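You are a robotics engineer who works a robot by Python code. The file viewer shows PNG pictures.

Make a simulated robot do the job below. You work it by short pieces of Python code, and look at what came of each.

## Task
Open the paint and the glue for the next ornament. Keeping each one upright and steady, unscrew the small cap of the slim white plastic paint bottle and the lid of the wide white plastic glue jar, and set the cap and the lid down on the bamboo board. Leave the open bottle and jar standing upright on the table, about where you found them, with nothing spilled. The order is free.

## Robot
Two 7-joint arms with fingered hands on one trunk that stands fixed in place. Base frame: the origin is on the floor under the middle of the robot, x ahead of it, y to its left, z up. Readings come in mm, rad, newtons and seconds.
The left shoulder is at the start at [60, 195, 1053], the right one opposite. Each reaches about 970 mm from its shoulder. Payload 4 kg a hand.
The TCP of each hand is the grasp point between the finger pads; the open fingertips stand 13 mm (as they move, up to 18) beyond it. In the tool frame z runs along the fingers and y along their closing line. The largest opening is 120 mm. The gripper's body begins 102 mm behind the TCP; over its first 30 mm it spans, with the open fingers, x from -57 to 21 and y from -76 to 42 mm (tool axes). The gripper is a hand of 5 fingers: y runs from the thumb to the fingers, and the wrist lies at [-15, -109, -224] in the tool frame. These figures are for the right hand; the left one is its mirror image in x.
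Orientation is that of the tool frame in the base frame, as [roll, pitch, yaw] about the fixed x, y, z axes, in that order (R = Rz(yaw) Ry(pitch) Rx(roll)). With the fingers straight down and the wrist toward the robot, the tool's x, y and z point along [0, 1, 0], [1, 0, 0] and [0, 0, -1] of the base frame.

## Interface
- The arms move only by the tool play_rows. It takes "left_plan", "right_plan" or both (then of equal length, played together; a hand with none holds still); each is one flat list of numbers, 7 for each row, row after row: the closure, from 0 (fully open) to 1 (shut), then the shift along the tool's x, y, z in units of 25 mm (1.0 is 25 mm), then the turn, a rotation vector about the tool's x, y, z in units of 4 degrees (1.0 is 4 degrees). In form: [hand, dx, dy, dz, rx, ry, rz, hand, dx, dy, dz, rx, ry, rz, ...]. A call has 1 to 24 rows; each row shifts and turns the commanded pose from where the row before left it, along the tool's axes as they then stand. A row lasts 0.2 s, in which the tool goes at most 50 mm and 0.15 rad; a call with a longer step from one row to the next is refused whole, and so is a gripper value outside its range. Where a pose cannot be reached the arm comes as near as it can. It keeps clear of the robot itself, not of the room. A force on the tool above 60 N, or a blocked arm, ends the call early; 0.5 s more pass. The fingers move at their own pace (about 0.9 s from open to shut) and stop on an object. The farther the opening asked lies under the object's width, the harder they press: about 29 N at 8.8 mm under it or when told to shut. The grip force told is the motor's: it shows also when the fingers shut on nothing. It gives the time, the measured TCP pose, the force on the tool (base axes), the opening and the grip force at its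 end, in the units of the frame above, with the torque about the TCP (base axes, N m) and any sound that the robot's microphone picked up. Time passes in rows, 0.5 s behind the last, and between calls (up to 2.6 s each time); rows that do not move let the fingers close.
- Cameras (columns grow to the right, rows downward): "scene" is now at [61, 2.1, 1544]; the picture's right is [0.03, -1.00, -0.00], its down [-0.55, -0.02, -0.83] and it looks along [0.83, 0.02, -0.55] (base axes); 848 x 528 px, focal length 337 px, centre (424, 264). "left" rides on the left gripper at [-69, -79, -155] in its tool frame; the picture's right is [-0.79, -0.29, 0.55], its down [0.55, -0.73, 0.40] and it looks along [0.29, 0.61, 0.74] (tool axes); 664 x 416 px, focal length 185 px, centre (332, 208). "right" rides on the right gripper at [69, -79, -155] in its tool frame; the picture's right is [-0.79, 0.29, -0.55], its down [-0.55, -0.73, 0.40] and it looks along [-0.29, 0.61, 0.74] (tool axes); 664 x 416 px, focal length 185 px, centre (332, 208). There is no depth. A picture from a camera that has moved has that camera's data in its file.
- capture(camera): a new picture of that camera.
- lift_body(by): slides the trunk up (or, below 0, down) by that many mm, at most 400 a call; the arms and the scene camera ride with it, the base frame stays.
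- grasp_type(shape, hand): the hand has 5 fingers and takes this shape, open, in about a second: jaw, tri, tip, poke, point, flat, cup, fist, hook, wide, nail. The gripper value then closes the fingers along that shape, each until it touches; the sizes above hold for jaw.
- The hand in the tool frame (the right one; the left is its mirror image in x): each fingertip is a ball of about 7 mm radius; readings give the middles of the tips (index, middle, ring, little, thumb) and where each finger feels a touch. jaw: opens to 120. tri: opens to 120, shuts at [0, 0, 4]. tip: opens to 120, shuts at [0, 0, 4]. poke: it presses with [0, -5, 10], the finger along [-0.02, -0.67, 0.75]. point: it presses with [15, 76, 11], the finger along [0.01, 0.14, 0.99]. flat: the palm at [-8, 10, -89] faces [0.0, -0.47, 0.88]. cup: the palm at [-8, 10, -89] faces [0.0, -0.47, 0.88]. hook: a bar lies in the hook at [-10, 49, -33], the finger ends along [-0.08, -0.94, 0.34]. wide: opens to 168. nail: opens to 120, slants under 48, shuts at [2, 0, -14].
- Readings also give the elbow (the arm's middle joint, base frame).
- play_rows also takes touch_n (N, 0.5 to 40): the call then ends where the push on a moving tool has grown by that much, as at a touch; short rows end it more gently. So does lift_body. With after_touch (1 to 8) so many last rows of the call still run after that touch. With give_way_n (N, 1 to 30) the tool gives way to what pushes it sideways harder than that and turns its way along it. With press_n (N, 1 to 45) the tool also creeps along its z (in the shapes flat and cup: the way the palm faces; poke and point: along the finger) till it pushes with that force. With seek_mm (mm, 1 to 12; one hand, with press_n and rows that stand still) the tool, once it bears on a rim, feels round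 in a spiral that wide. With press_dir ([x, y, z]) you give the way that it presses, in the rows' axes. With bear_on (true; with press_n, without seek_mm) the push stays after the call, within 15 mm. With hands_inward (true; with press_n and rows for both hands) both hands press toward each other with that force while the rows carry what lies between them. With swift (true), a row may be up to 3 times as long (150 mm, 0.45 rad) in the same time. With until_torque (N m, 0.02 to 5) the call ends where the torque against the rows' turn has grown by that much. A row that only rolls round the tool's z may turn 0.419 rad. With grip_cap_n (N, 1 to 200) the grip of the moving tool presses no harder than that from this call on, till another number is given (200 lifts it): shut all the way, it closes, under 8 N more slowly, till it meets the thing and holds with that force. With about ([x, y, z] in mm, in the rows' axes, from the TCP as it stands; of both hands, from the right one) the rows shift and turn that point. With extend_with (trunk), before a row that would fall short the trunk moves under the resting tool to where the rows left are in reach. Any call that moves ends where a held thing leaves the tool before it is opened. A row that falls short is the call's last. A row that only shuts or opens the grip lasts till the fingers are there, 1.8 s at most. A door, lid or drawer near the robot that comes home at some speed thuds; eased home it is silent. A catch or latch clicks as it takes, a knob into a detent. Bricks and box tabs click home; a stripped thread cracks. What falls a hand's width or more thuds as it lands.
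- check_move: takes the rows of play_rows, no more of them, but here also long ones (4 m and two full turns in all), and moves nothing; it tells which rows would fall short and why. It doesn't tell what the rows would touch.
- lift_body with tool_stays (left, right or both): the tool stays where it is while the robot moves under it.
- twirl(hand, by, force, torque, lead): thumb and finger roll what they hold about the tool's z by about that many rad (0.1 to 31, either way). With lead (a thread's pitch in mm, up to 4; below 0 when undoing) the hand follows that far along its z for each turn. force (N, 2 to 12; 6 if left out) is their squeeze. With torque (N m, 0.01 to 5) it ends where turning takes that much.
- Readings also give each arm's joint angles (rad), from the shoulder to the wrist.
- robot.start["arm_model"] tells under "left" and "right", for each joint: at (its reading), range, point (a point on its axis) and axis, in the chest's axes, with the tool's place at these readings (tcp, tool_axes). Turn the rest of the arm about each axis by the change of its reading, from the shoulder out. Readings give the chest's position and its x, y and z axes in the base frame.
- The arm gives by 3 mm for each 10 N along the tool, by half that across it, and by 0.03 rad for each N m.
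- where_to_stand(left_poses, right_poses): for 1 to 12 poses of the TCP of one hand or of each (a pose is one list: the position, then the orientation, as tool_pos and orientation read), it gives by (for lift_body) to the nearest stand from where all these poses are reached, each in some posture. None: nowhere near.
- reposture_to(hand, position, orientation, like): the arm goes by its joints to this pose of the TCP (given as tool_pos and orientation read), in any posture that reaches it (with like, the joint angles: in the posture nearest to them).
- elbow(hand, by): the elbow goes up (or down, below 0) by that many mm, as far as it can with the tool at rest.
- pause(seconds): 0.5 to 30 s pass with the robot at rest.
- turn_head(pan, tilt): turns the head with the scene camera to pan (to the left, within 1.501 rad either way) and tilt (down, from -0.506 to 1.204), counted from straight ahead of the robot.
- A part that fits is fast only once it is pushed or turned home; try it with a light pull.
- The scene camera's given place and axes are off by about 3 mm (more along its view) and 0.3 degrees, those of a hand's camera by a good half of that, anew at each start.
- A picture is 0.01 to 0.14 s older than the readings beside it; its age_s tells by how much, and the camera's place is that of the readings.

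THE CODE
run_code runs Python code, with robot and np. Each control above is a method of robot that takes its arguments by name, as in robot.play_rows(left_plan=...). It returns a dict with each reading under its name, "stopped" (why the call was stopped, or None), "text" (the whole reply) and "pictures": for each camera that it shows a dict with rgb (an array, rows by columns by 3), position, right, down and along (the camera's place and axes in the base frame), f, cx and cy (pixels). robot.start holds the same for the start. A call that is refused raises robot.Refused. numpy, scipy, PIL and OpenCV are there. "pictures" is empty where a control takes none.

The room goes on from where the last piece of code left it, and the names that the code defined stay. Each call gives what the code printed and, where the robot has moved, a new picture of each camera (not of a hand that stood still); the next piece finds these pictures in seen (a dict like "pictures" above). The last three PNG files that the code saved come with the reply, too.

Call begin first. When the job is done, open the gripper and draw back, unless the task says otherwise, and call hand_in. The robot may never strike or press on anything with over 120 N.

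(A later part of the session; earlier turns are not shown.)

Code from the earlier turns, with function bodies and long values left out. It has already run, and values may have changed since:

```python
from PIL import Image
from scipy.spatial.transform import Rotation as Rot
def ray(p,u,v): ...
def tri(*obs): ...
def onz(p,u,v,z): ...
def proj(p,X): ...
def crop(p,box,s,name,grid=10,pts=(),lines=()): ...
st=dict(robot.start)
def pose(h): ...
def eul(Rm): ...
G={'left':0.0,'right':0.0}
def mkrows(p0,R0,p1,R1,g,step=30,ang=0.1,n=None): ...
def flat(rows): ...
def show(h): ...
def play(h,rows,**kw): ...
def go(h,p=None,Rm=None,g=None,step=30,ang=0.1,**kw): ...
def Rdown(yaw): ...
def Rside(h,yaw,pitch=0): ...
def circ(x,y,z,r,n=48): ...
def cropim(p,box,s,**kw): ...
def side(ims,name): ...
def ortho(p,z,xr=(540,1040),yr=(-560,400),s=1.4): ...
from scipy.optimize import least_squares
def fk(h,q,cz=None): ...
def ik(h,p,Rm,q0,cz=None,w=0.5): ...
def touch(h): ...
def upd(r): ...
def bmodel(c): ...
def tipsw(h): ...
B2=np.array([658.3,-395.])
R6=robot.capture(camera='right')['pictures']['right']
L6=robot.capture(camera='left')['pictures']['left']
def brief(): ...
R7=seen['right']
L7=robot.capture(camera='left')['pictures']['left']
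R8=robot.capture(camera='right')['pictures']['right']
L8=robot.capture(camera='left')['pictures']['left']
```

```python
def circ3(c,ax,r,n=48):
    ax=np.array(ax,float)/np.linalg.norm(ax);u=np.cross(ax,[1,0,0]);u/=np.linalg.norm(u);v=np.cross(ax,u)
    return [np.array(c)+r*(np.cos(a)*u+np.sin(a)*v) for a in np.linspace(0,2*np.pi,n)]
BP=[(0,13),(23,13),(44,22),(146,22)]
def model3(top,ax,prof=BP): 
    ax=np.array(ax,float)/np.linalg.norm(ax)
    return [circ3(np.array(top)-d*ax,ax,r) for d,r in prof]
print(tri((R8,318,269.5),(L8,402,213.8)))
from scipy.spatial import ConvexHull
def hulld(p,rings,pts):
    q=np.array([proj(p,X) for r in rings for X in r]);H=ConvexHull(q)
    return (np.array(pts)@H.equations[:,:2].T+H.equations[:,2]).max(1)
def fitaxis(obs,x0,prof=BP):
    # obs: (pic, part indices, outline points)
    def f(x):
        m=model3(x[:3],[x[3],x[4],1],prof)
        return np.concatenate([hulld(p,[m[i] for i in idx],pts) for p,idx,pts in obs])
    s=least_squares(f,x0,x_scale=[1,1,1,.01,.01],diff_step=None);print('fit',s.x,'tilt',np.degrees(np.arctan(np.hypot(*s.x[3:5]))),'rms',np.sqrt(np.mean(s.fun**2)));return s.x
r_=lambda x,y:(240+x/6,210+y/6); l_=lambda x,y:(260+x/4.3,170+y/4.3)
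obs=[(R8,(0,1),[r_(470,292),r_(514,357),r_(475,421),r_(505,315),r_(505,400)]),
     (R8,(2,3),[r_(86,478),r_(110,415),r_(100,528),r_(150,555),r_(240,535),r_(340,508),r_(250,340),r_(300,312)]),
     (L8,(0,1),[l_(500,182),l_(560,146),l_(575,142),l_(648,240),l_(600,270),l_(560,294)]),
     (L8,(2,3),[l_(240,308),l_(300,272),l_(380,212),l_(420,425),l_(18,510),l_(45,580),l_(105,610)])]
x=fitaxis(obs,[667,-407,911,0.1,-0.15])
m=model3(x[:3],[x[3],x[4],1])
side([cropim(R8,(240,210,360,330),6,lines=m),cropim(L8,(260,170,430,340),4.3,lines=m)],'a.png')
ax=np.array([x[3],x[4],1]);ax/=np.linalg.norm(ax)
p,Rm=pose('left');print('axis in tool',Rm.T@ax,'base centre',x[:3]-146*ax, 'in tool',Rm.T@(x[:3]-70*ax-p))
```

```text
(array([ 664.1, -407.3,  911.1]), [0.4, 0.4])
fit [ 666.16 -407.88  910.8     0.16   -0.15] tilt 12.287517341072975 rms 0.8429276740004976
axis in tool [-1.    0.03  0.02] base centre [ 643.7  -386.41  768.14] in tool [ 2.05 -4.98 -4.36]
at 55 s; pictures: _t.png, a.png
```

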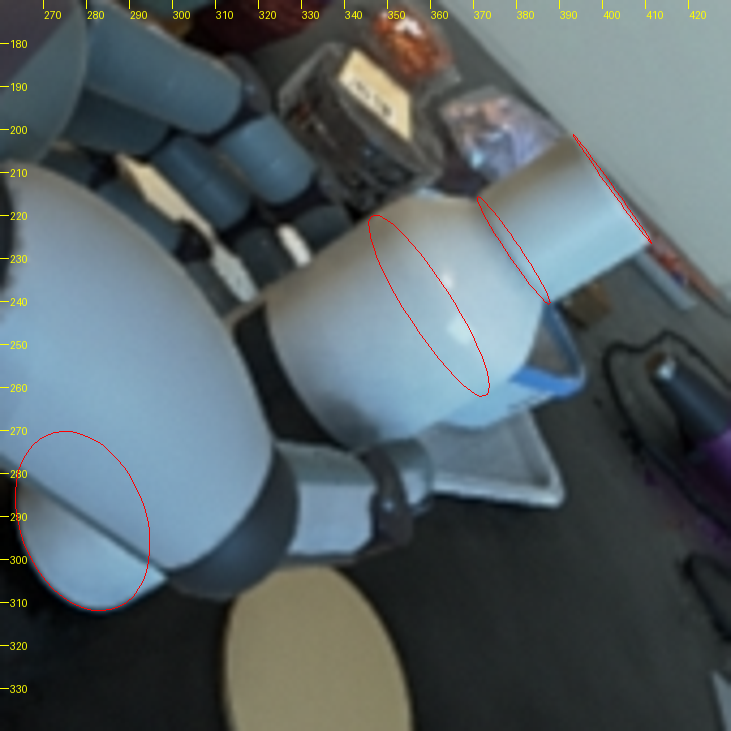

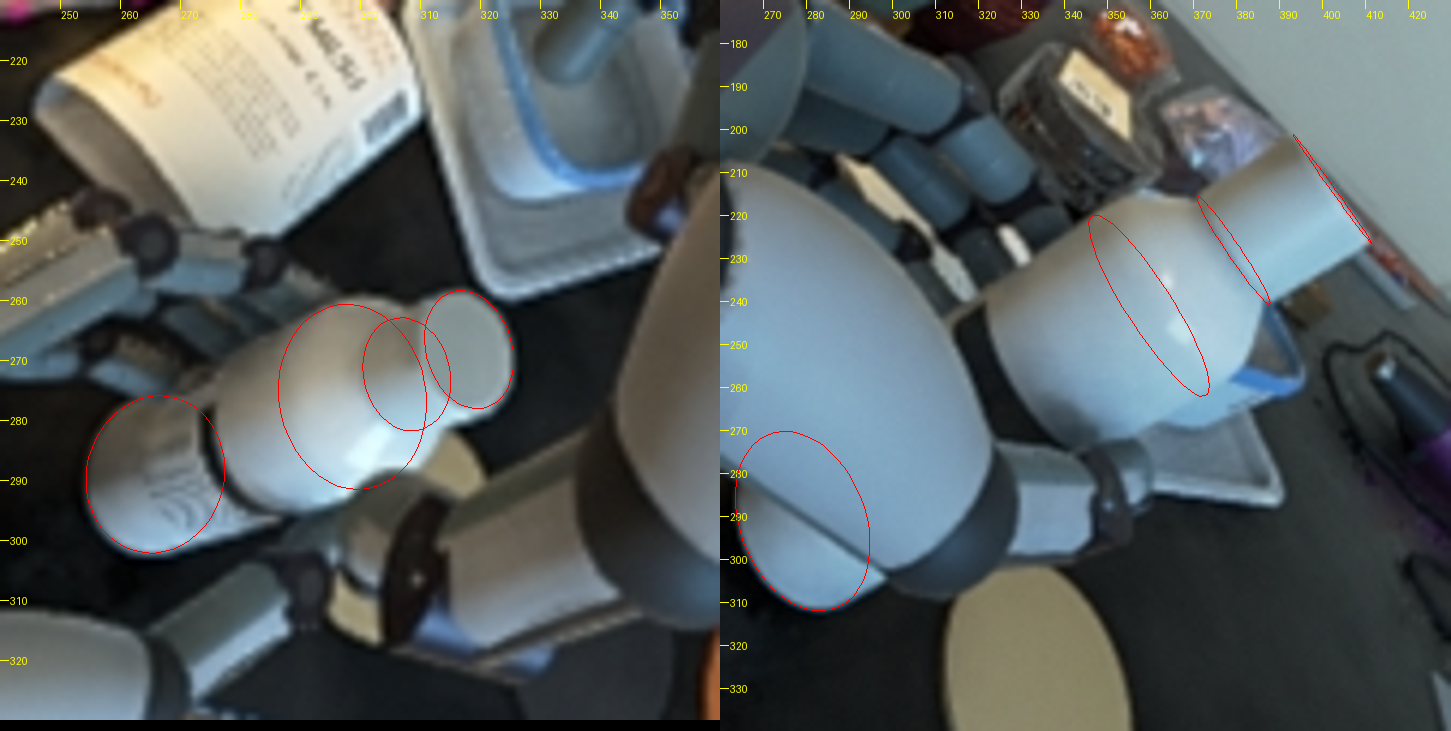

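```python
p,Rm=pose('left')
base=x[:3]-146*ax
v=np.cross(ax,[0,0,1]);Rc=Rot.from_rotvec(v/np.linalg.norm(v)*np.arcsin(np.linalg.norm(v))).as_matrix()
Rn=Rc@Rm; pn=np.r_[659,-394,771]+Rc@(p-base)
print(pn,eul(Rn))
rows=mkrows(p,Rm,p+[0,0,5],Rm,1,3)+mkrows(p+[0,0,5],Rm,pn,Rn,1,3,0.03)
c=robot.check_move(left_plan=flat(rows));print(c['text'])
if 'every row' in c['text']:
    play('left',rows+[[1,0,0,0,0,0,0]]*3);brief();show('left');touch('left')
    R8=robot.capture(camera='right')['pictures']['right'];L8=robot.capture(camera='left')['pictures']['left']
    m=model3([659,-394,917],[0,0,1])
    side([cropim(R8,(240,210,360,330),6,lines=m),cropim(L8,(260,170,430,340),4.3,lines=m)],'a.png')
```

```text
[ 665.54 -394.15  849.28] [0.852936140757055, 1.5353835657653274, -0.022496367425488606]
every row is in reach
left fingertips at the last pose, as now bent (base frame): [[684.0, -384.0, 857.0], [685.0, -383.0, 840.0], [684.0, -380.0, 823.0], [671.0, -371.0, 808.0], [647.0, -416.0, 849.0]]
  l [666.2, -394.4, 850.8] yaw -1.5 F [0.44, -0.19, -1.33] T [0.02, 0.02, -0.03] w 31.0 20.3
  r [660.7, -375.6, 981.6] yaw 84.0 F [0.26, -0.01, 0.45] T [-0.02, -0.02, 0.03] w 72.1 0.0
left pos [ 666.2 -394.4  850.8] rpy [0.852, 1.533, -0.026] F [0.1, -0.3, -1.6] T [0.02, 0.02, -0.03] w 31.0 gf 20.3 q [-1.197, 1.567, -0.557, 1.007, 1.244, -0.792, 0.96] elb [204.7, -117.0, 1033.2]
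left tips [[-6.6, 19.9, 3.4], [11.4, 20.7, 4.3], [27.5, 21.6, 0.2], [41.7, 18.9, -15.1], [-0.9, -28.9, 3.4]] touch [[-6.5, 16.1, 2.9], [11.1, 15.5, 3.6], [27.3, 17.4, -0.9], [41.3, 14.2, -12.3], [-0.2, -24.6, 2.8]] meanF [0.44, -0.19, -1.33]
at 58 s; pictures: scene, left, _t.png, a.png
```

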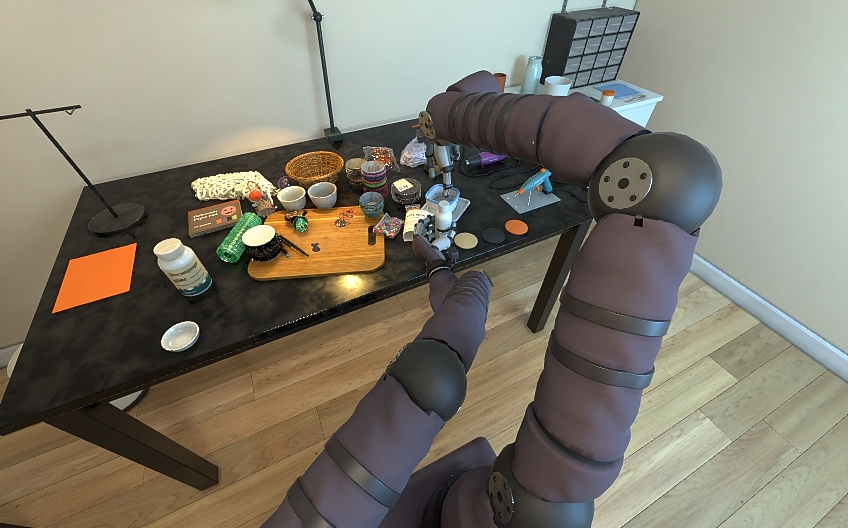

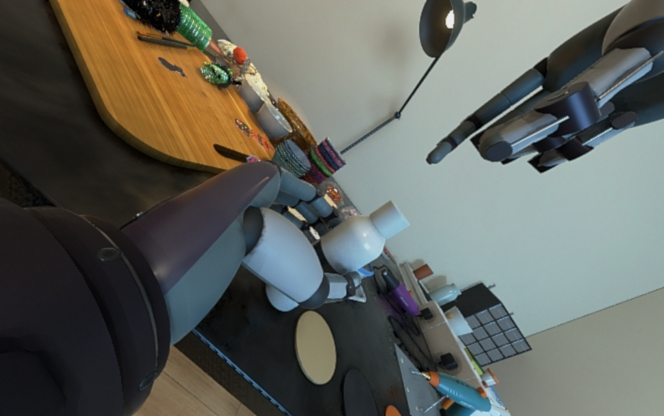

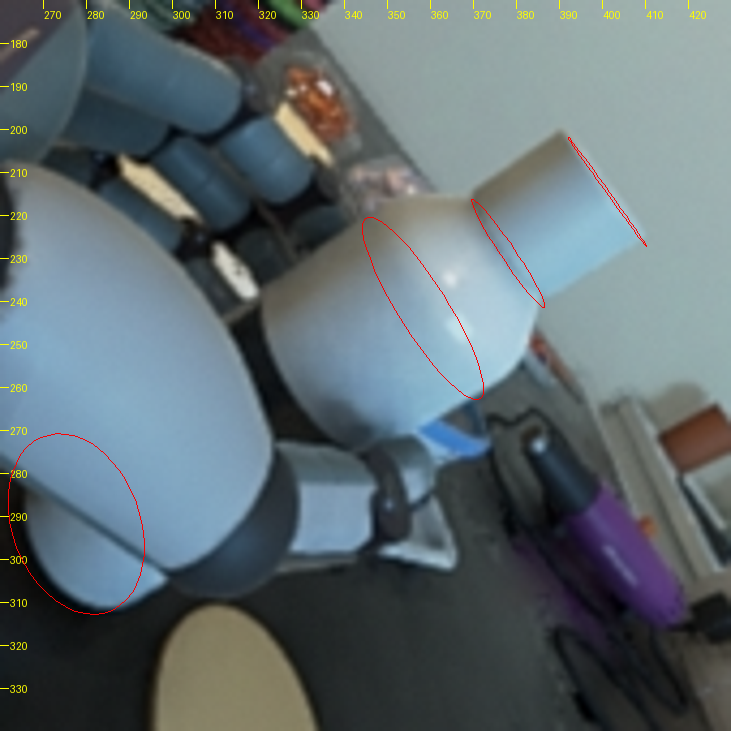

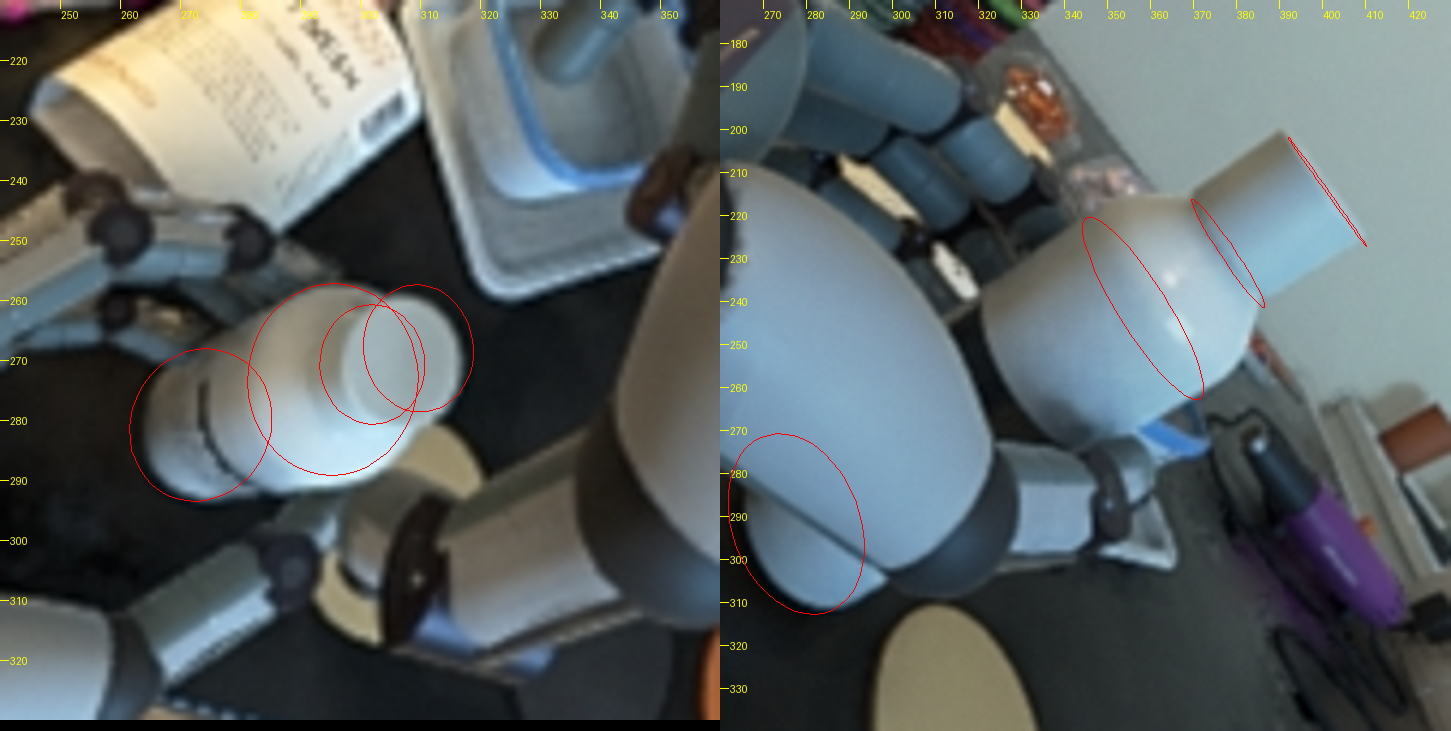

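```python
obs=[(R8,(0,1),[r_(402,293),r_(465,358),r_(415,424),r_(450,310),r_(452,402)]),
     (R8,(2,3),[r_(143,430),r_(152,385),r_(160,475),r_(200,497),r_(310,492),r_(370,480),r_(240,325),r_(330,284)]),
     (L8,(0,1),[l_(490,178),l_(550,137),l_(565,131),l_(645,235),l_(600,265),l_(550,296)]),
     (L8,(2,3),[l_(240,308),l_(300,270),l_(380,212),l_(420,428),l_(28,515),l_(50,575),l_(110,608)])]
x=fitaxis(obs,[659,-394,917,0.01,-0.01])
ax=np.array([x[3],x[4],1]);ax/=np.linalg.norm(ax)
p,Rm=pose('left');base=x[:3]-146*ax;print('axis in tool',Rm.T@ax,'base',base)
v=np.cross(ax,[0,0,1]);Rc=Rot.from_rotvec(v/np.linalg.norm(v)*np.arcsin(np.linalg.norm(v))).as_matrix()
Rn=Rc@Rm; pn=np.r_[659,-394,base[2]]+Rc@(p-base)
play('left',mkrows(p,Rm,pn,Rn,1,3,0.02)+[[1,0,0,0,0,0,0]]*2,grip_cap_n=29);brief()
p,Rm=pose('left')
r=play('left',mkrows(p,Rm,p-[0,0,12],Rm,1,0.8),touch_n=3);brief()
play('left',[[1,0,0,0,0,0,0]]*3);brief();touch('left')
R8=robot.capture(camera='right')['pictures']['right'];L8=robot.capture(camera='left')['pictures']['left']
m=model3([659,-394,911],[0,0,1])
side([cropim(R8,(240,210,360,330),6,lines=m),cropim(L8,(260,170,430,340),4.3,lines=m)],'a.png')
```

```text
fit [ 655.42 -390.71  919.99   -0.04    0.04] tilt 3.2119846878386515 rms 0.6588767608760844
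axis in tool [-1.    0.03 -0.03] base [ 660.64 -397.    774.22]
  l [666.9, -394.3, 850.4] yaw 86.2 F [-0.2, 0.27, -1.76] T [-0.02, -0.06, -0.03] w 28.0 29.2
  r [660.7, -375.6, 981.5] yaw 84.0 F [0.35, -0.03, 0.24] T [-0.01, -0.04, 0.0] w 72.1 0.1
STOPPED stopped in row 12 (left hand): the force on the tool changed by as much as was asked; the commanded pose now lies on the row's line, as far along as the tool got
  l [667.6, -395.8, 845.2] yaw 88.1 F [-0.4, -0.4, 0.0] T [0.01, -0.03, 0.02] w 27.7 29.1
  r [660.8, -375.5, 981.4] yaw 84.0 F [0.1, -0.9, 0.2] T [-0.01, 0.04, -0.03] w 72.1 0.1
  l [667.5, -395.8, 845.3] yaw 88.1 F [-0.2, -0.24, -0.89] T [0.01, 0.01, -0.01] w 27.7 29.1
  r [660.7, -375.5, 981.6] yaw 84.0 F [-0.11, -0.11, 0.09] T [0.0, 0.01, 0.03] w 72.1 0.0
left tips [[-5.1, 20.6, 5.0], [11.4, 20.7, 4.3], [26.6, 22.2, -0.4], [41.6, 18.3, -15.2], [-0.8, -27.9, 3.5]] touch [[-5.2, 17.2, 2.3], [11.0, 16.0, 2.7], [26.9, 16.6, -0.9], [42.6, 14.1, -12.7], [0.3, -23.4, 3.2]] meanF [-0.2, -0.24, -0.89]
at 63 s; pictures: scene, left, _t.png, a.png
```

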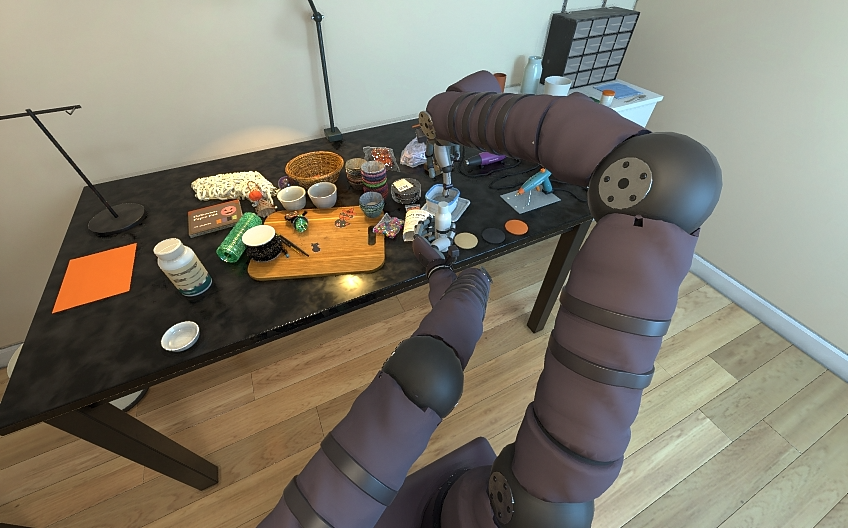

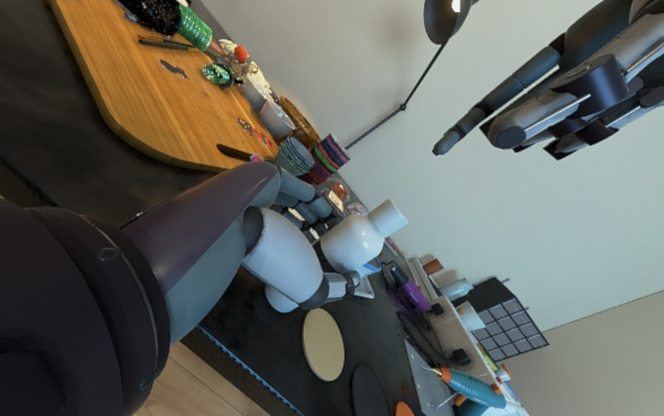

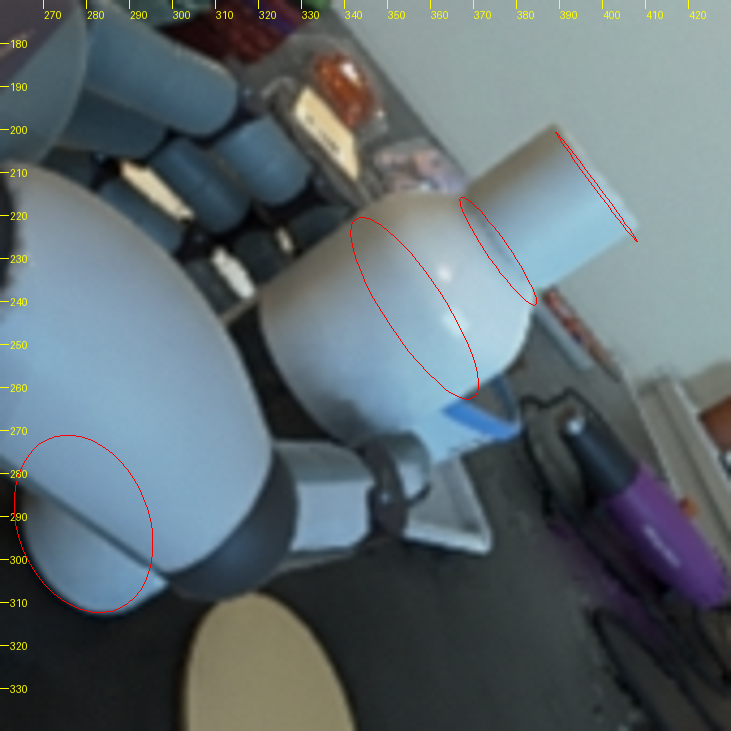

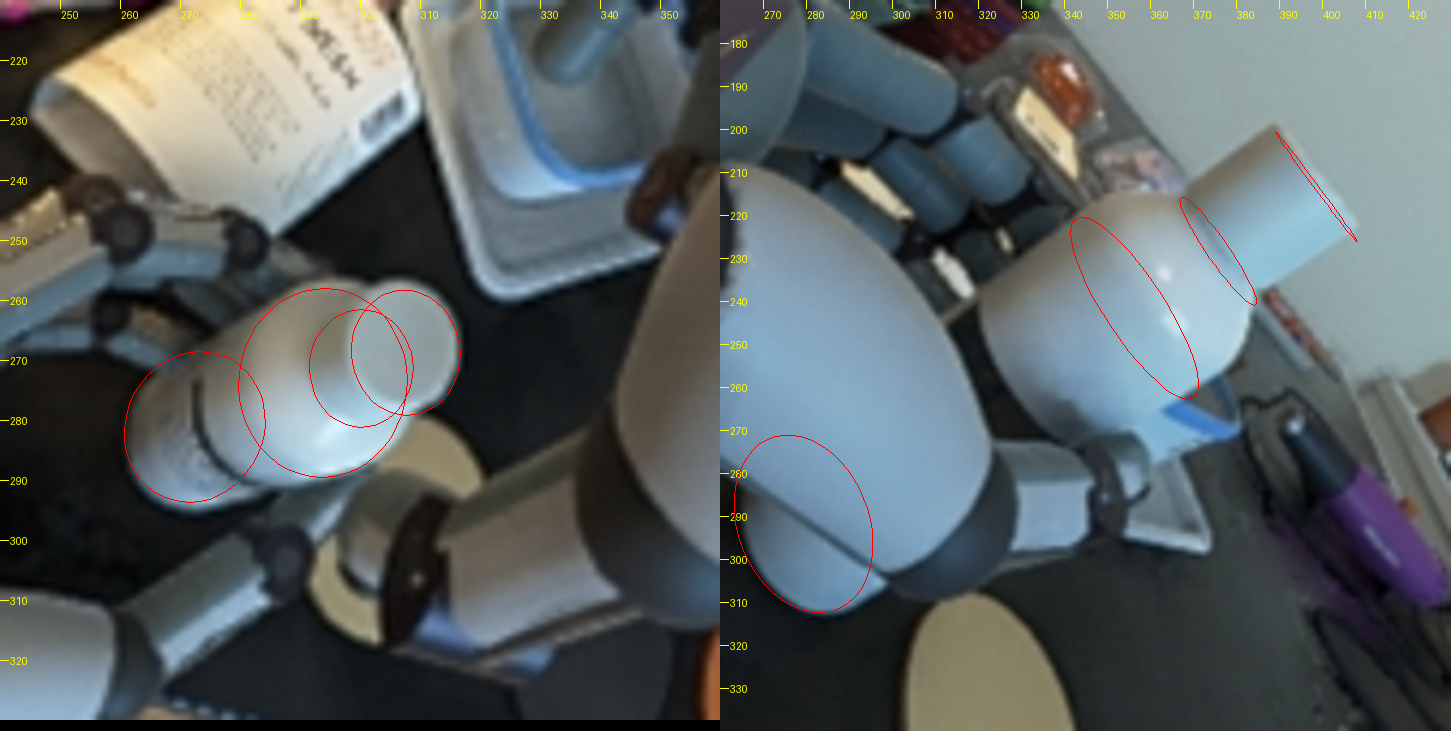

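```python
def shift(h,d,n=1,still=3,**kw):
    p,Rm=pose(h);dd=Rm.T@np.array(d,float)/25/n
    return play(h,[[G[h],*dd,0,0,0]]*n+[[G[h],0,0,0,0,0,0]]*still,**kw)
for i in range(6):
    shift('left',[0,0,-0.8]);print(st['left_tool_pos'],st['left_mean force'],st['left_wrist_torque'])
    if st['left_mean force'][2]>6:break
r=upd(robot.grasp_type(shape='tri',hand='right'));touch('right')
play('right',[[0.6,0,0,0,0,0,0]]*2);show('right');touch('right');touch('left')
R8=robot.capture(camera='right')['pictures']['right'];L8=robot.capture(camera='left')['pictures']['left']
side([cropim(R8,(240,210,360,330),6,lines=m),cropim(L8,(260,170,430,340),4.3,lines=m)],'a.png')
```

```text
[667.6, -394.8, 843.6] [-0.29, -0.59, 0.19] [0.03, 0.04, 0.01]
[668.0, -395.0, 843.3] [-0.47, -0.17, 1.52] [0.03, 0.01, 0.04]
[666.7, -394.5, 843.3] [-0.47, -0.75, 2.6] [0.01, 0.06, 0.02]
[667.1, -394.6, 843.0] [-0.6, -0.74, 4.15] [0.0, 0.03, -0.01]
[668.4, -394.6, 843.4] [-0.96, -0.99, 5.49] [0.04, 0.02, 0.0]
[668.2, -394.3, 843.7] [-0.45, -0.59, 6.43] [0.05, -0.04, 0.01]
right tips [[8.0, 66.9, 5.4], [-9.3, 60.5, 4.4], [-24.1, -9.9, -65.1], [-36.4, -11.0, -73.3], [-0.1, -66.1, 2.0]] touch None meanF None
right pos [ 660.6 -375.5  981.7] rpy [3.139, -0.001, 1.466] F [-0.9, -0.7, 0.4] T [-0.02, 0.02, -0.01] w 46.7 gf 0.1 q [0.286, 0.278, 0.276, 1.581, -0.637, 0.681, 0.318] elb [188.0, -332.4, 1251.6]
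right tips [[8.4, 28.7, 3.9], [-8.7, 28.4, 3.9], [-23.4, -9.9, -65.5], [-37.4, -11.6, -74.5], [-0.3, -29.5, 3.7]] touch None meanF [-0.1, 0.19, 0.04]
left tips [[-5.5, 20.6, 5.4], [10.5, 22.0, 3.4], [26.6, 22.2, -0.4], [42.6, 16.7, -14.6], [-0.1, -27.9, 4.4]] touch [[-4.9, 16.7, 2.4], [10.0, 16.5, 2.4], [27.0, 16.6, -1.5], [42.0, 14.5, -12.9], [-0.3, -24.0, 3.0]] meanF [-0.43, -0.76, 6.95]
at 71 s; pictures: scene, right, _t.png, a.png
```

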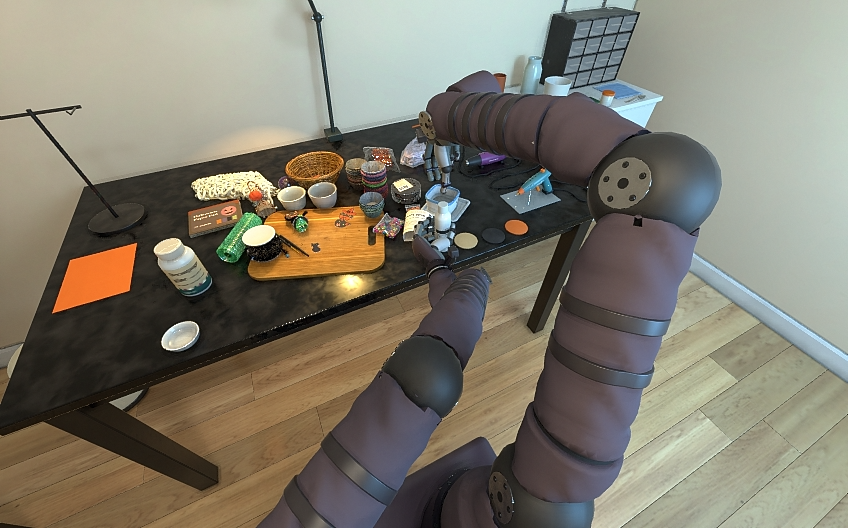

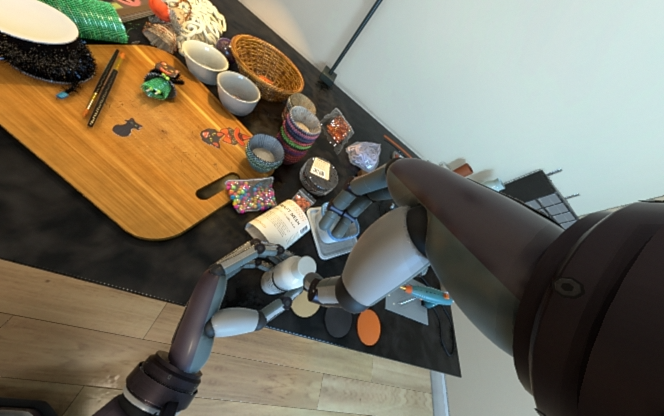

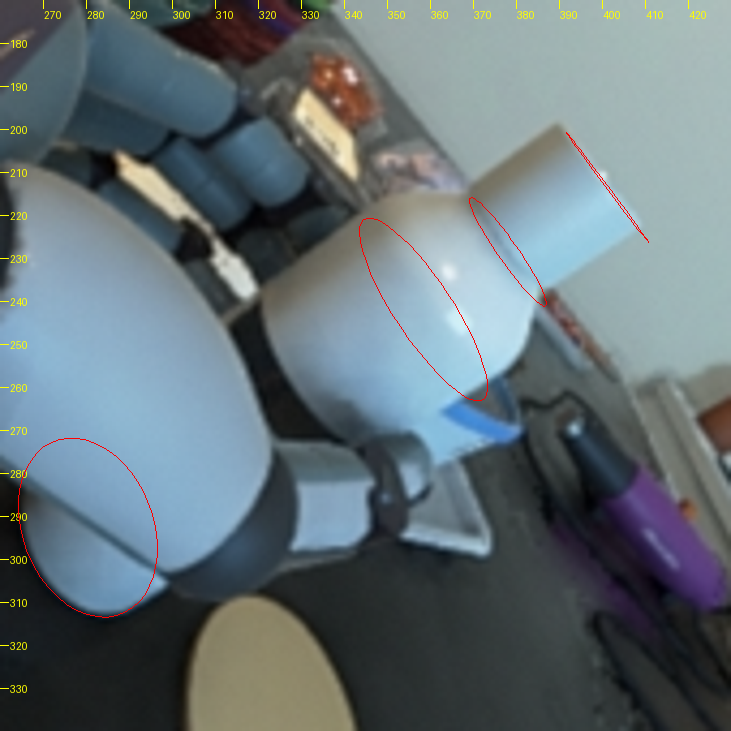

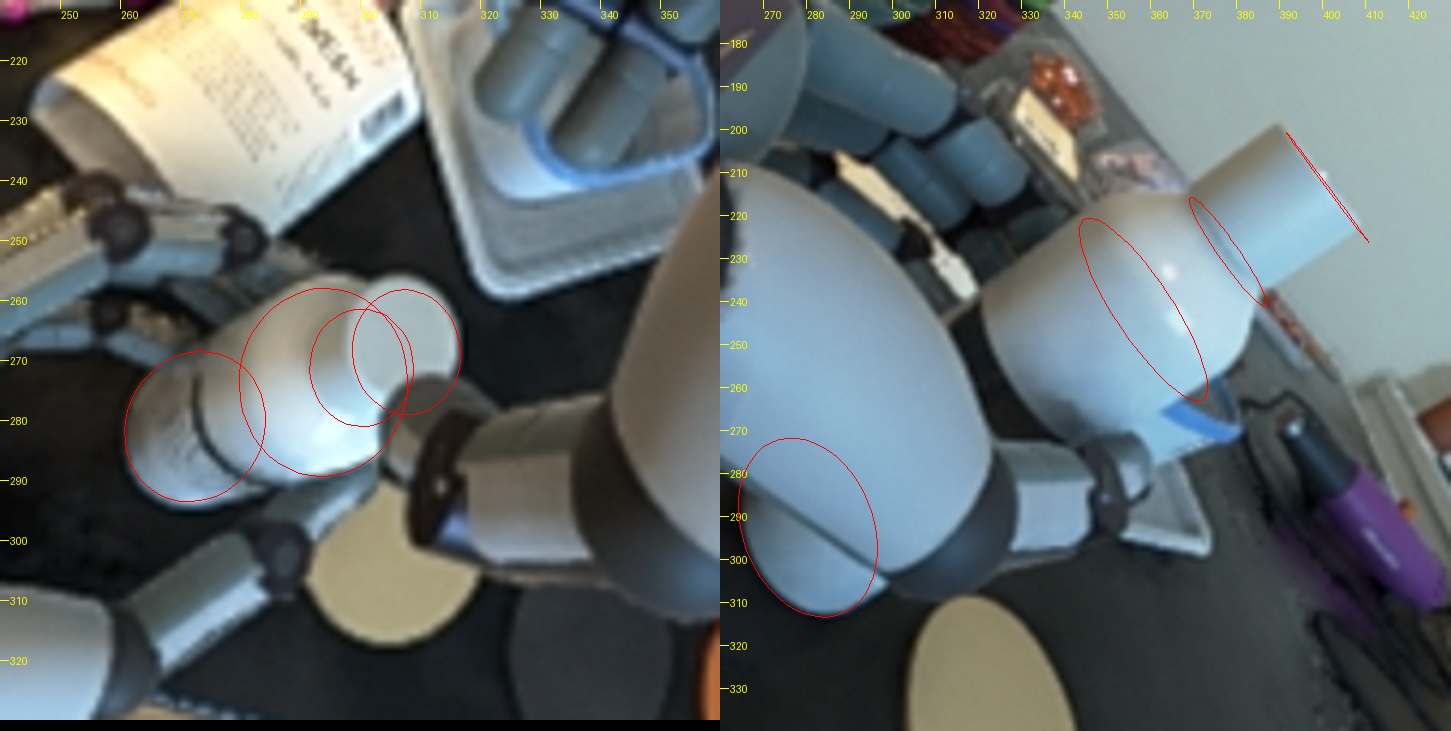

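```python
print(tri((R8,*r_(403,339)),(L8,*l_(603,177))))
C=np.array([661.5,-391.7])
go('right',np.r_[C,935],Rdown(-45),step=15)
go('right',np.r_[C,906],Rdown(-45),step=6,touch_n=3)
r=play('right',[[1,0,0,0,0,0,0]]*4,grip_cap_n=4);brief();touch('right')
def look(c,z=911.5,name='a.png',prof=BP,rb=(260,195,380,315),lb=(320,160,440,280)):
    global R8,L8
    R8=robot.capture(camera='right')['pictures']['right'];L8=robot.capture(camera='left')['pictures']['left']
    m=model3([*c,z],[0,0,1],prof)
    side([cropim(R8,rb,6,lines=m),cropim(L8,lb,6,lines=m)],name)
look(C)
```

```text
(array([ 660.8, -392.4,  911.4]), [0.4, 0.4])
right pos [ 660.6 -392.2  934.6] rpy [-3.139, -0.001, 0.781] F [0.3, -0.5, 0.3] T [-0.01, 0.02, 0.0] w 47.5 gf 0.0 q [0.033, 0.351, -0.012, 1.702, -1.107, 0.817, 1.351] elb [216.4, -308.0, 1250.8]
right pos [ 663.5 -392.1  905.9] rpy [-3.141, 0.0, 0.782] F [0.0, -0.5, 1.1] T [0.02, -0.02, 0.0] w 47.5 gf 0.1 q [0.035, 0.379, -0.04, 1.742, -1.161, 0.761, 1.419] elb [224.2, -307.8, 1242.3]
  l [668.1, -395.2, 842.0] yaw 79.1 F [-0.89, -1.22, 6.23] T [0.01, 0.04, 0.01] w 27.4 29.3
  r [663.6, -392.2, 905.9] yaw 44.8 F [0.19, -0.21, 0.03] T [-0.03, -0.02, 0.0] w 21.4 2.7
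right tips [[9.6, 15.5, 4.5], [-8.2, 16.9, 4.8], [-23.6, -10.7, -70.9], [-37.1, -9.4, -77.6], [-0.5, -20.8, 3.9]] touch [[4.6, 11.5, 3.3], [-6.0, 12.5, 5.1], None, None, [-0.8, -12.9, 3.8]] meanF [0.19, -0.21, 0.03]
at 77 s; pictures: scene, right, _t.png, a.png
```

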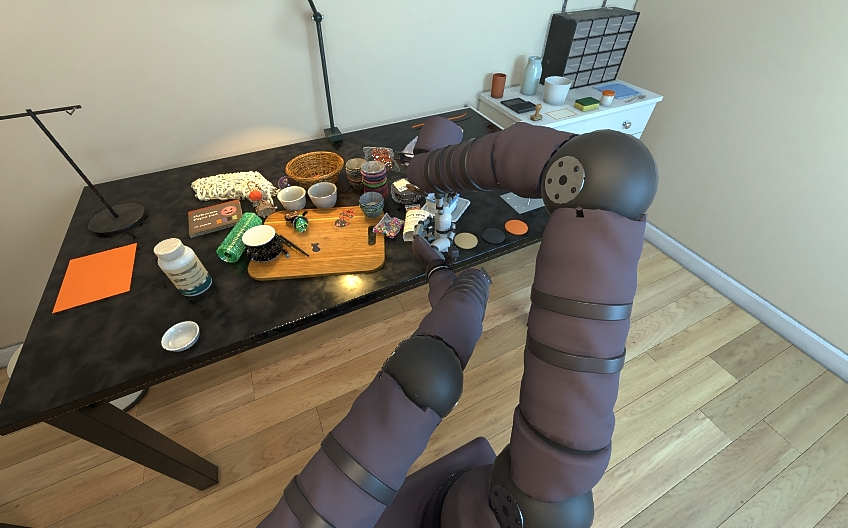

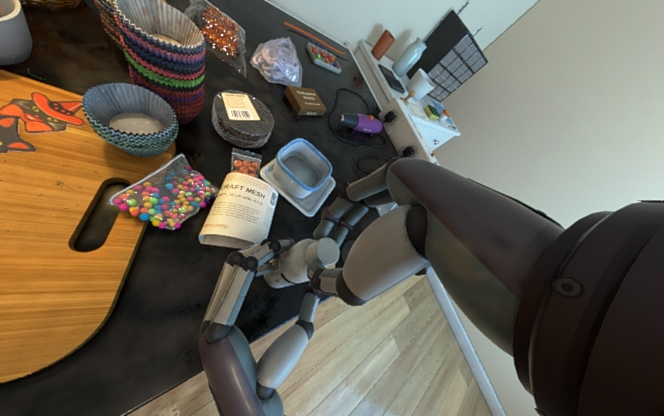

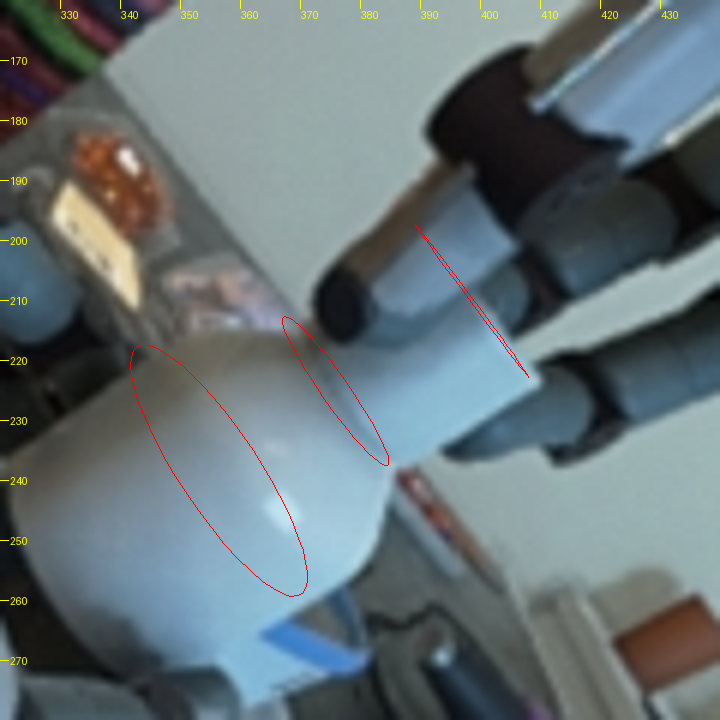

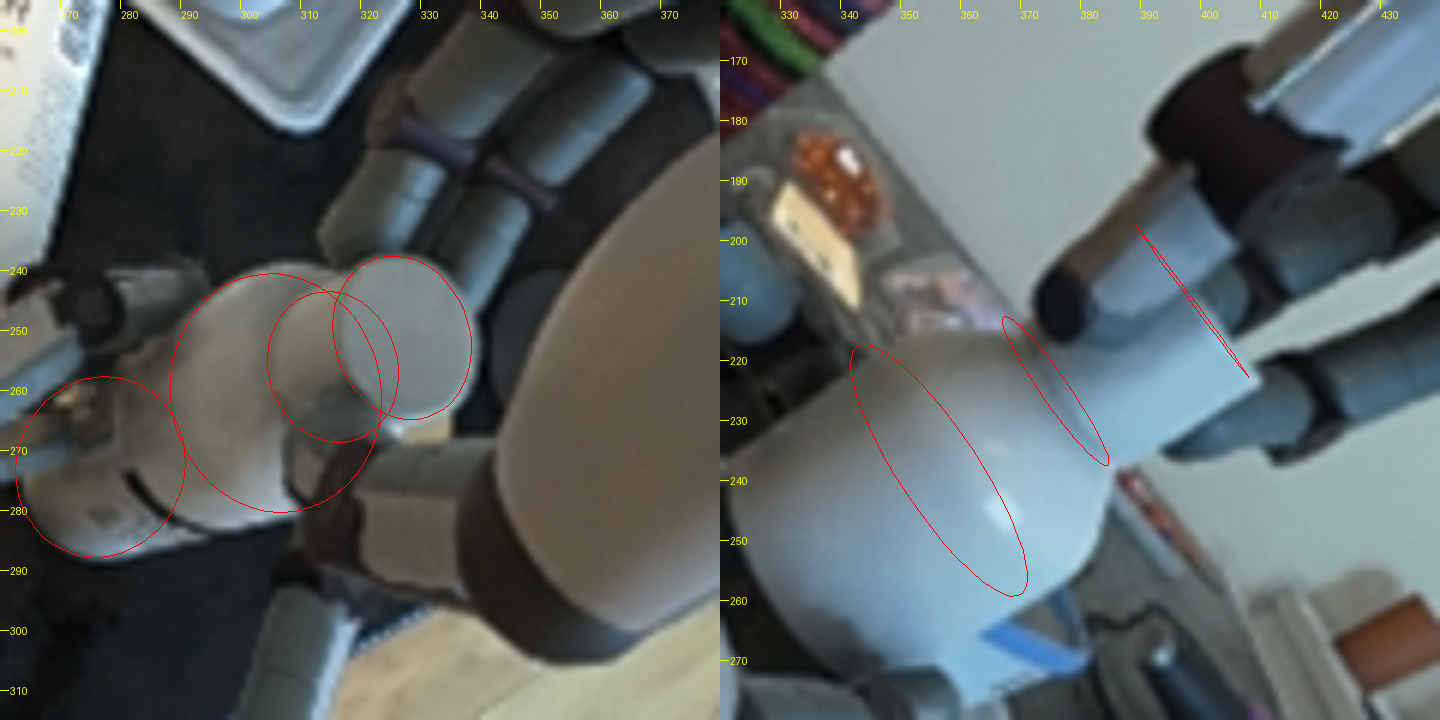

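```python
def line(h):
    o='left' if h=='right' else 'right'
    t=st.get(h+'_touch');tp=st[h+'_fingertips']
    print(h[0],'z',st[h+'_tool_pos'][2],'yaw',round(np.degrees(st[h+'_orientation'][2])-90,1),'F',st.get(h+'_mean force'),'Tz',st[h+'_wrist_torque'][2],'| hold F',st.get(o+'_mean force'),'T',st[o+'_wrist_torque'],'w',st[h+'_grip_width'],st[h+'_grip_force'],'tips',tp[0],tp[1],tp[4])
play('right',[[1,0,0,0,0,0,0]]*3,grip_cap_n=12);line('right')
play('right',[[1,0,0,0,0,0,0]]*3,grip_cap_n=29);line('right');touch('right')
for i in range(6):
    r=play('right',[[1,0,0,0,0,0,-0.5]]*2+[[1,0,0,0,0,0,0]]*2,about=[-0.5,-0.5,0]);line('right')
    tp=st['right_fingertips']
    if r['stopped'] or abs(tp[4][0])>8 or st['right_grip_width']<11 or np.linalg.norm(st['right_mean force'][:2])>5:break
touch('right');touch('left')
look(C)
```

```text
r z 906.0 yaw -45.2 F [0.01, -0.03, 0.16] Tz -0.04 | hold F [-0.81, -1.22, 6.21] T [0.07, 0.05, -0.01] w 18.6 11.1 tips [9.3, 14.7, 4.0] [-8.8, 15.4, 4.3] [1.1, -18.5, 3.8]
r z 906.2 yaw -45.2 F [0.46, 0.53, 0.2] Tz 0.01 | hold F [-0.56, -1.58, 6.14] T [0.03, 0.0, 0.01] w 14.2 20.2 tips [8.9, 13.5, 4.8] [-9.8, 15.3, 4.9] [-0.5, -17.1, 3.7]
right tips [[8.9, 13.5, 4.8], [-9.8, 15.3, 4.9], [-24.9, -5.7, -78.8], [-37.8, -5.9, -85.3], [-0.5, -17.1, 3.7]] touch [[6.4, 9.6, 4.4], [-7.5, 12.6, 6.6], None, None, [0.4, -13.2, 3.7]] meanF [0.46, 0.53, 0.2]
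r z 906.9 yaw -41.0 F [0.66, -0.91, 0.19] Tz -0.12 | hold F [-0.61, -0.09, 6.22] T [0.04, -0.01, 0.1] w 14.3 29.2 tips [8.5, 13.1, 5.1] [-8.7, 15.0, 5.7] [1.8, -17.1, 3.8]
r z 906.9 yaw -37.2 F [1.06, -0.63, 0.45] Tz -0.11 | hold F [-0.73, 0.13, 6.3] T [0.06, -0.01, 0.1] w 13.9 29.0 tips [8.5, 13.1, 5.1] [-8.3, 14.8, 4.9] [3.4, -17.2, 4.3]
r z 906.9 yaw -33.2 F [0.39, -0.91, 0.62] Tz -0.22 | hold F [0.23, 0.04, 6.3] T [0.09, 0.01, 0.17] w 13.3 29.1 tips [9.0, 13.8, 5.2] [-8.3, 14.8, 4.9] [3.4, -17.2, 4.3]
r z 906.8 yaw -29.3 F [-0.39, -1.03, 0.14] Tz -0.33 | hold F [1.27, -0.1, 6.35] T [0.14, 0.03, 0.29] w 13.2 28.6 tips [7.9, 14.1, 5.3] [-8.3, 14.8, 4.9] [3.9, -16.5, 3.9]
r z 907.0 yaw -25.5 F [0.04, -1.25, 0.21] Tz -0.34 | hold F [1.05, 0.37, 6.91] T [0.11, 0.09, 0.35] w 12.9 29.2 tips [8.7, 14.0, 4.2] [-8.3, 14.8, 4.9] [2.0, -16.6, 4.4]
r z 906.1 yaw -21.6 F [-1.0, -0.81, 0.33] Tz -0.47 | hold F [1.92, 0.87, 6.73] T [0.12, 0.09, 0.39] w 12.9 28.9 tips [8.7, 14.0, 4.2] [-8.3, 14.8, 4.9] [2.9, -16.9, 4.1]
right tips [[8.7, 14.0, 4.2], [-8.3, 14.8, 4.9], [-24.9, -5.7, -78.8], [-38.5, -5.9, -84.1], [2.9, -16.9, 4.1]] touch [[7.7, 11.2, 5.3], [-5.0, 11.2, 10.0], None, None, [2.6, -13.1, 2.9]] meanF [-1.0, -0.81, 0.33]
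left tips [[-6.5, 19.5, 3.0], [11.2, 20.4, 3.3], [26.9, 19.9, 0.3], [41.3, 17.6, -16.9], [-0.1, -29.3, 3.1]] touch [[-7.4, 16.8, 3.5], [10.5, 14.5, 2.8], [27.4, 15.8, -0.4], [41.5, 12.5, -13.2], [0.4, -24.6, 2.7]] meanF [1.92, 0.87, 6.73]
at 85 s; pictures: scene, right, _t.png, a.png
```

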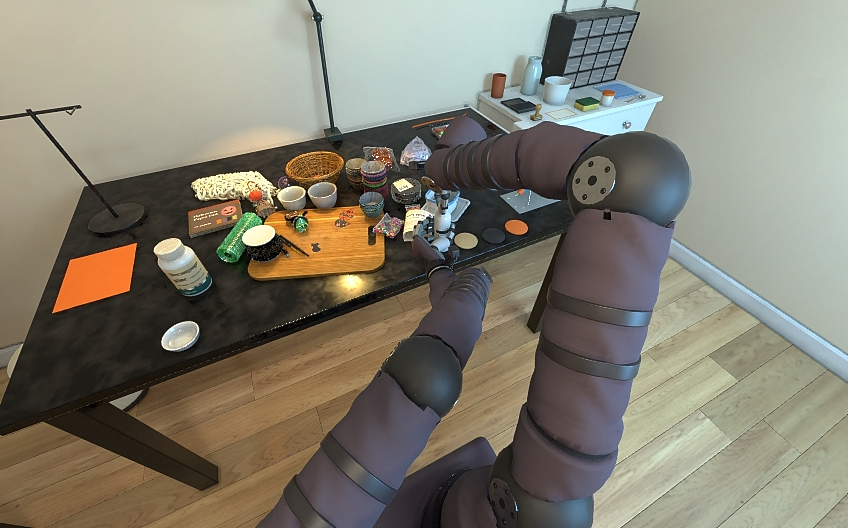

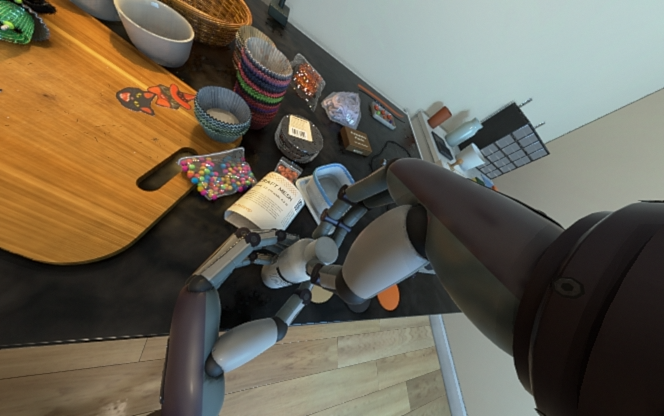

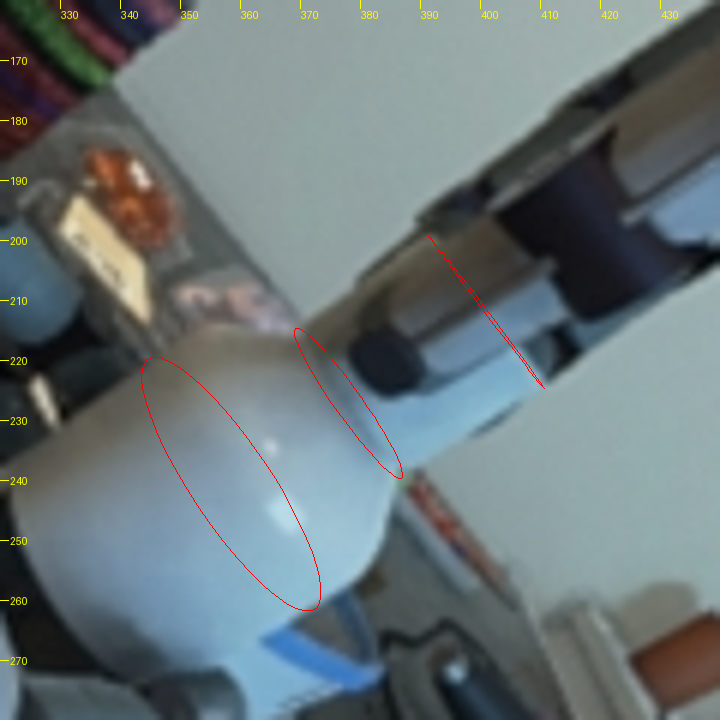

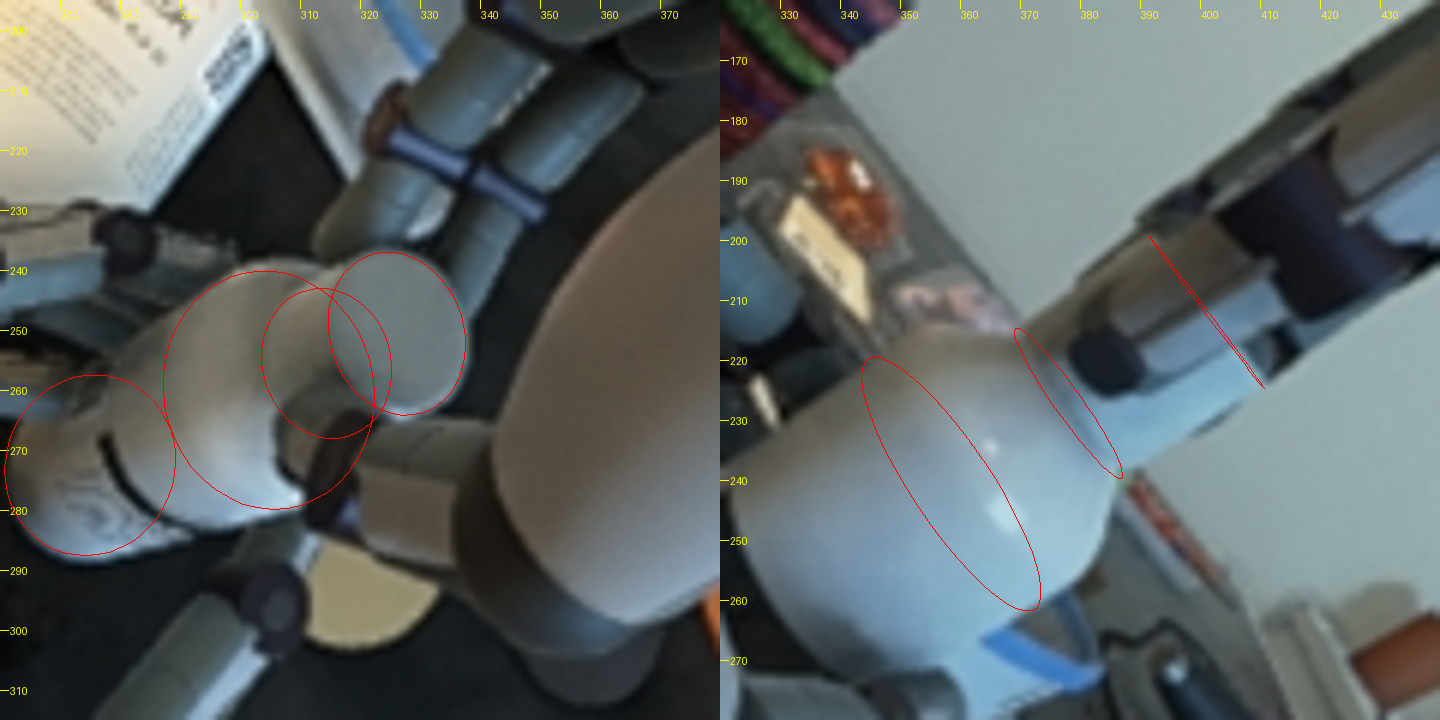

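```python
for i in range(7):
    r=play('right',[[1,0,0,0,0,0,-0.5]]*2+[[1,0,0,0,0,0,0]]*2,about=[0.5,-0.5,0]);line('right');print('    L',st['left_fingertips'][0],st['left_fingertips'][4],st['left_grip_width'])
    tp=st['right_fingertips']
    if r['stopped'] or abs(tp[4][0])>8 or st['right_grip_width']<10 or np.linalg.norm(st['right_mean force'][:2])>5 or st['left_grip_width']<23:break
touch('right');touch('left')
look(C)
```

```text
r z 906.1 yaw -17.5 F [-1.03, -1.3, 0.35] Tz -0.49 | hold F [1.87, 0.71, 7.23] T [0.13, 0.09, 0.45] w 12.9 29.1 tips [8.7, 14.0, 4.2] [-9.4, 14.9, 5.1] [2.9, -16.9, 4.1]
    L [-6.7, 18.6, 3.5] [-0.1, -29.3, 3.1] 27.5
r z 906.1 yaw -13.5 F [-1.05, -1.07, -0.35] Tz -0.5 | hold F [2.28, 0.3, 6.66] T [0.12, 0.09, 0.44] w 12.8 29.0 tips [8.7, 14.0, 4.2] [-9.4, 14.9, 5.1] [2.9, -16.9, 4.1]
    L [-6.7, 18.6, 3.5] [-0.1, -29.3, 3.1] 27.1
r z 906.2 yaw -9.3 F [-0.8, -0.28, 0.09] Tz -0.38 | hold F [1.97, 0.26, 6.41] T [0.17, 0.08, 0.36] w 12.8 28.9 tips [8.7, 14.0, 4.2] [-9.4, 14.9, 5.1] [2.9, -16.9, 4.1]
    L [-7.3, 20.2, 3.9] [-0.1, -29.3, 3.1] 26.9
r z 906.9 yaw -4.7 F [-0.97, 3.83, 0.04] Tz 0.01 | hold F [1.57, -2.99, 6.05] T [0.11, -0.01, 0.0] w 12.6 29.7 tips [9.0, 10.7, 4.3] [-13.2, 15.8, 5.3] [-6.3, -15.6, 3.1]
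    L [-6.2, 19.6, 5.5] [-0.4, -28.1, 4.4] 26.3
r z 906.8 yaw -0.8 F [-0.44, 2.68, 0.79] Tz -0.02 | hold F [0.87, -1.52, 5.69] T [0.11, 0.01, 0.02] w 13.2 29.2 tips [7.8, 12.5, 4.3] [-12.8, 15.5, 4.9] [-1.8, -17.2, 3.7]
    L [-6.2, 19.6, 5.5] [-0.4, -28.1, 4.4] 26.2
r z 906.9 yaw 3.2 F [-1.58, 2.52, 0.35] Tz -0.01 | hold F [0.53, -1.71, 6.03] T [0.12, 0.01, 0.01] w 13.2 29.2 tips [8.1, 13.3, 3.9] [-12.8, 15.5, 4.9] [-0.2, -16.9, 4.3]
    L [-6.2, 19.6, 5.5] [-0.4, -28.1, 4.4] 26.2
r z 906.9 yaw 7.1 F [-1.64, 1.52, 0.78] Tz -0.07 | hold F [1.06, -1.49, 6.04] T [0.11, 0.01, 0.02] w 13.1 28.8 tips [8.1, 13.3, 3.9] [-12.3, 15.5, 4.8] [-0.2, -16.9, 4.3]
    L [-6.2, 19.6, 5.5] [-0.4, -28.1, 4.4] 26.7
right tips [[8.1, 13.3, 3.9], [-12.3, 15.5, 4.8], [-24.9, -5.7, -78.8], [-38.5, -5.9, -84.1], [-0.2, -16.9, 4.3]] touch [[5.8, 8.9, 4.0], [-8.6, 12.0, 6.9], None, None, [-1.0, -13.6, 4.5]] meanF [-1.64, 1.52, 0.78]
left tips [[-6.2, 19.6, 5.5], [11.0, 19.9, 4.5], [26.9, 19.9, 0.3], [41.8, 18.0, -16.2], [-0.4, -28.1, 4.4]] touch [[-6.2, 16.3, 4.2], [9.5, 15.3, 3.2], [27.2, 16.7, -1.0], [42.2, 13.9, -12.3], [0.1, -24.1, 3.7]] meanF [1.06, -1.49, 6.04]
at 92 s; pictures: scene, right, _t.png, a.png
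```

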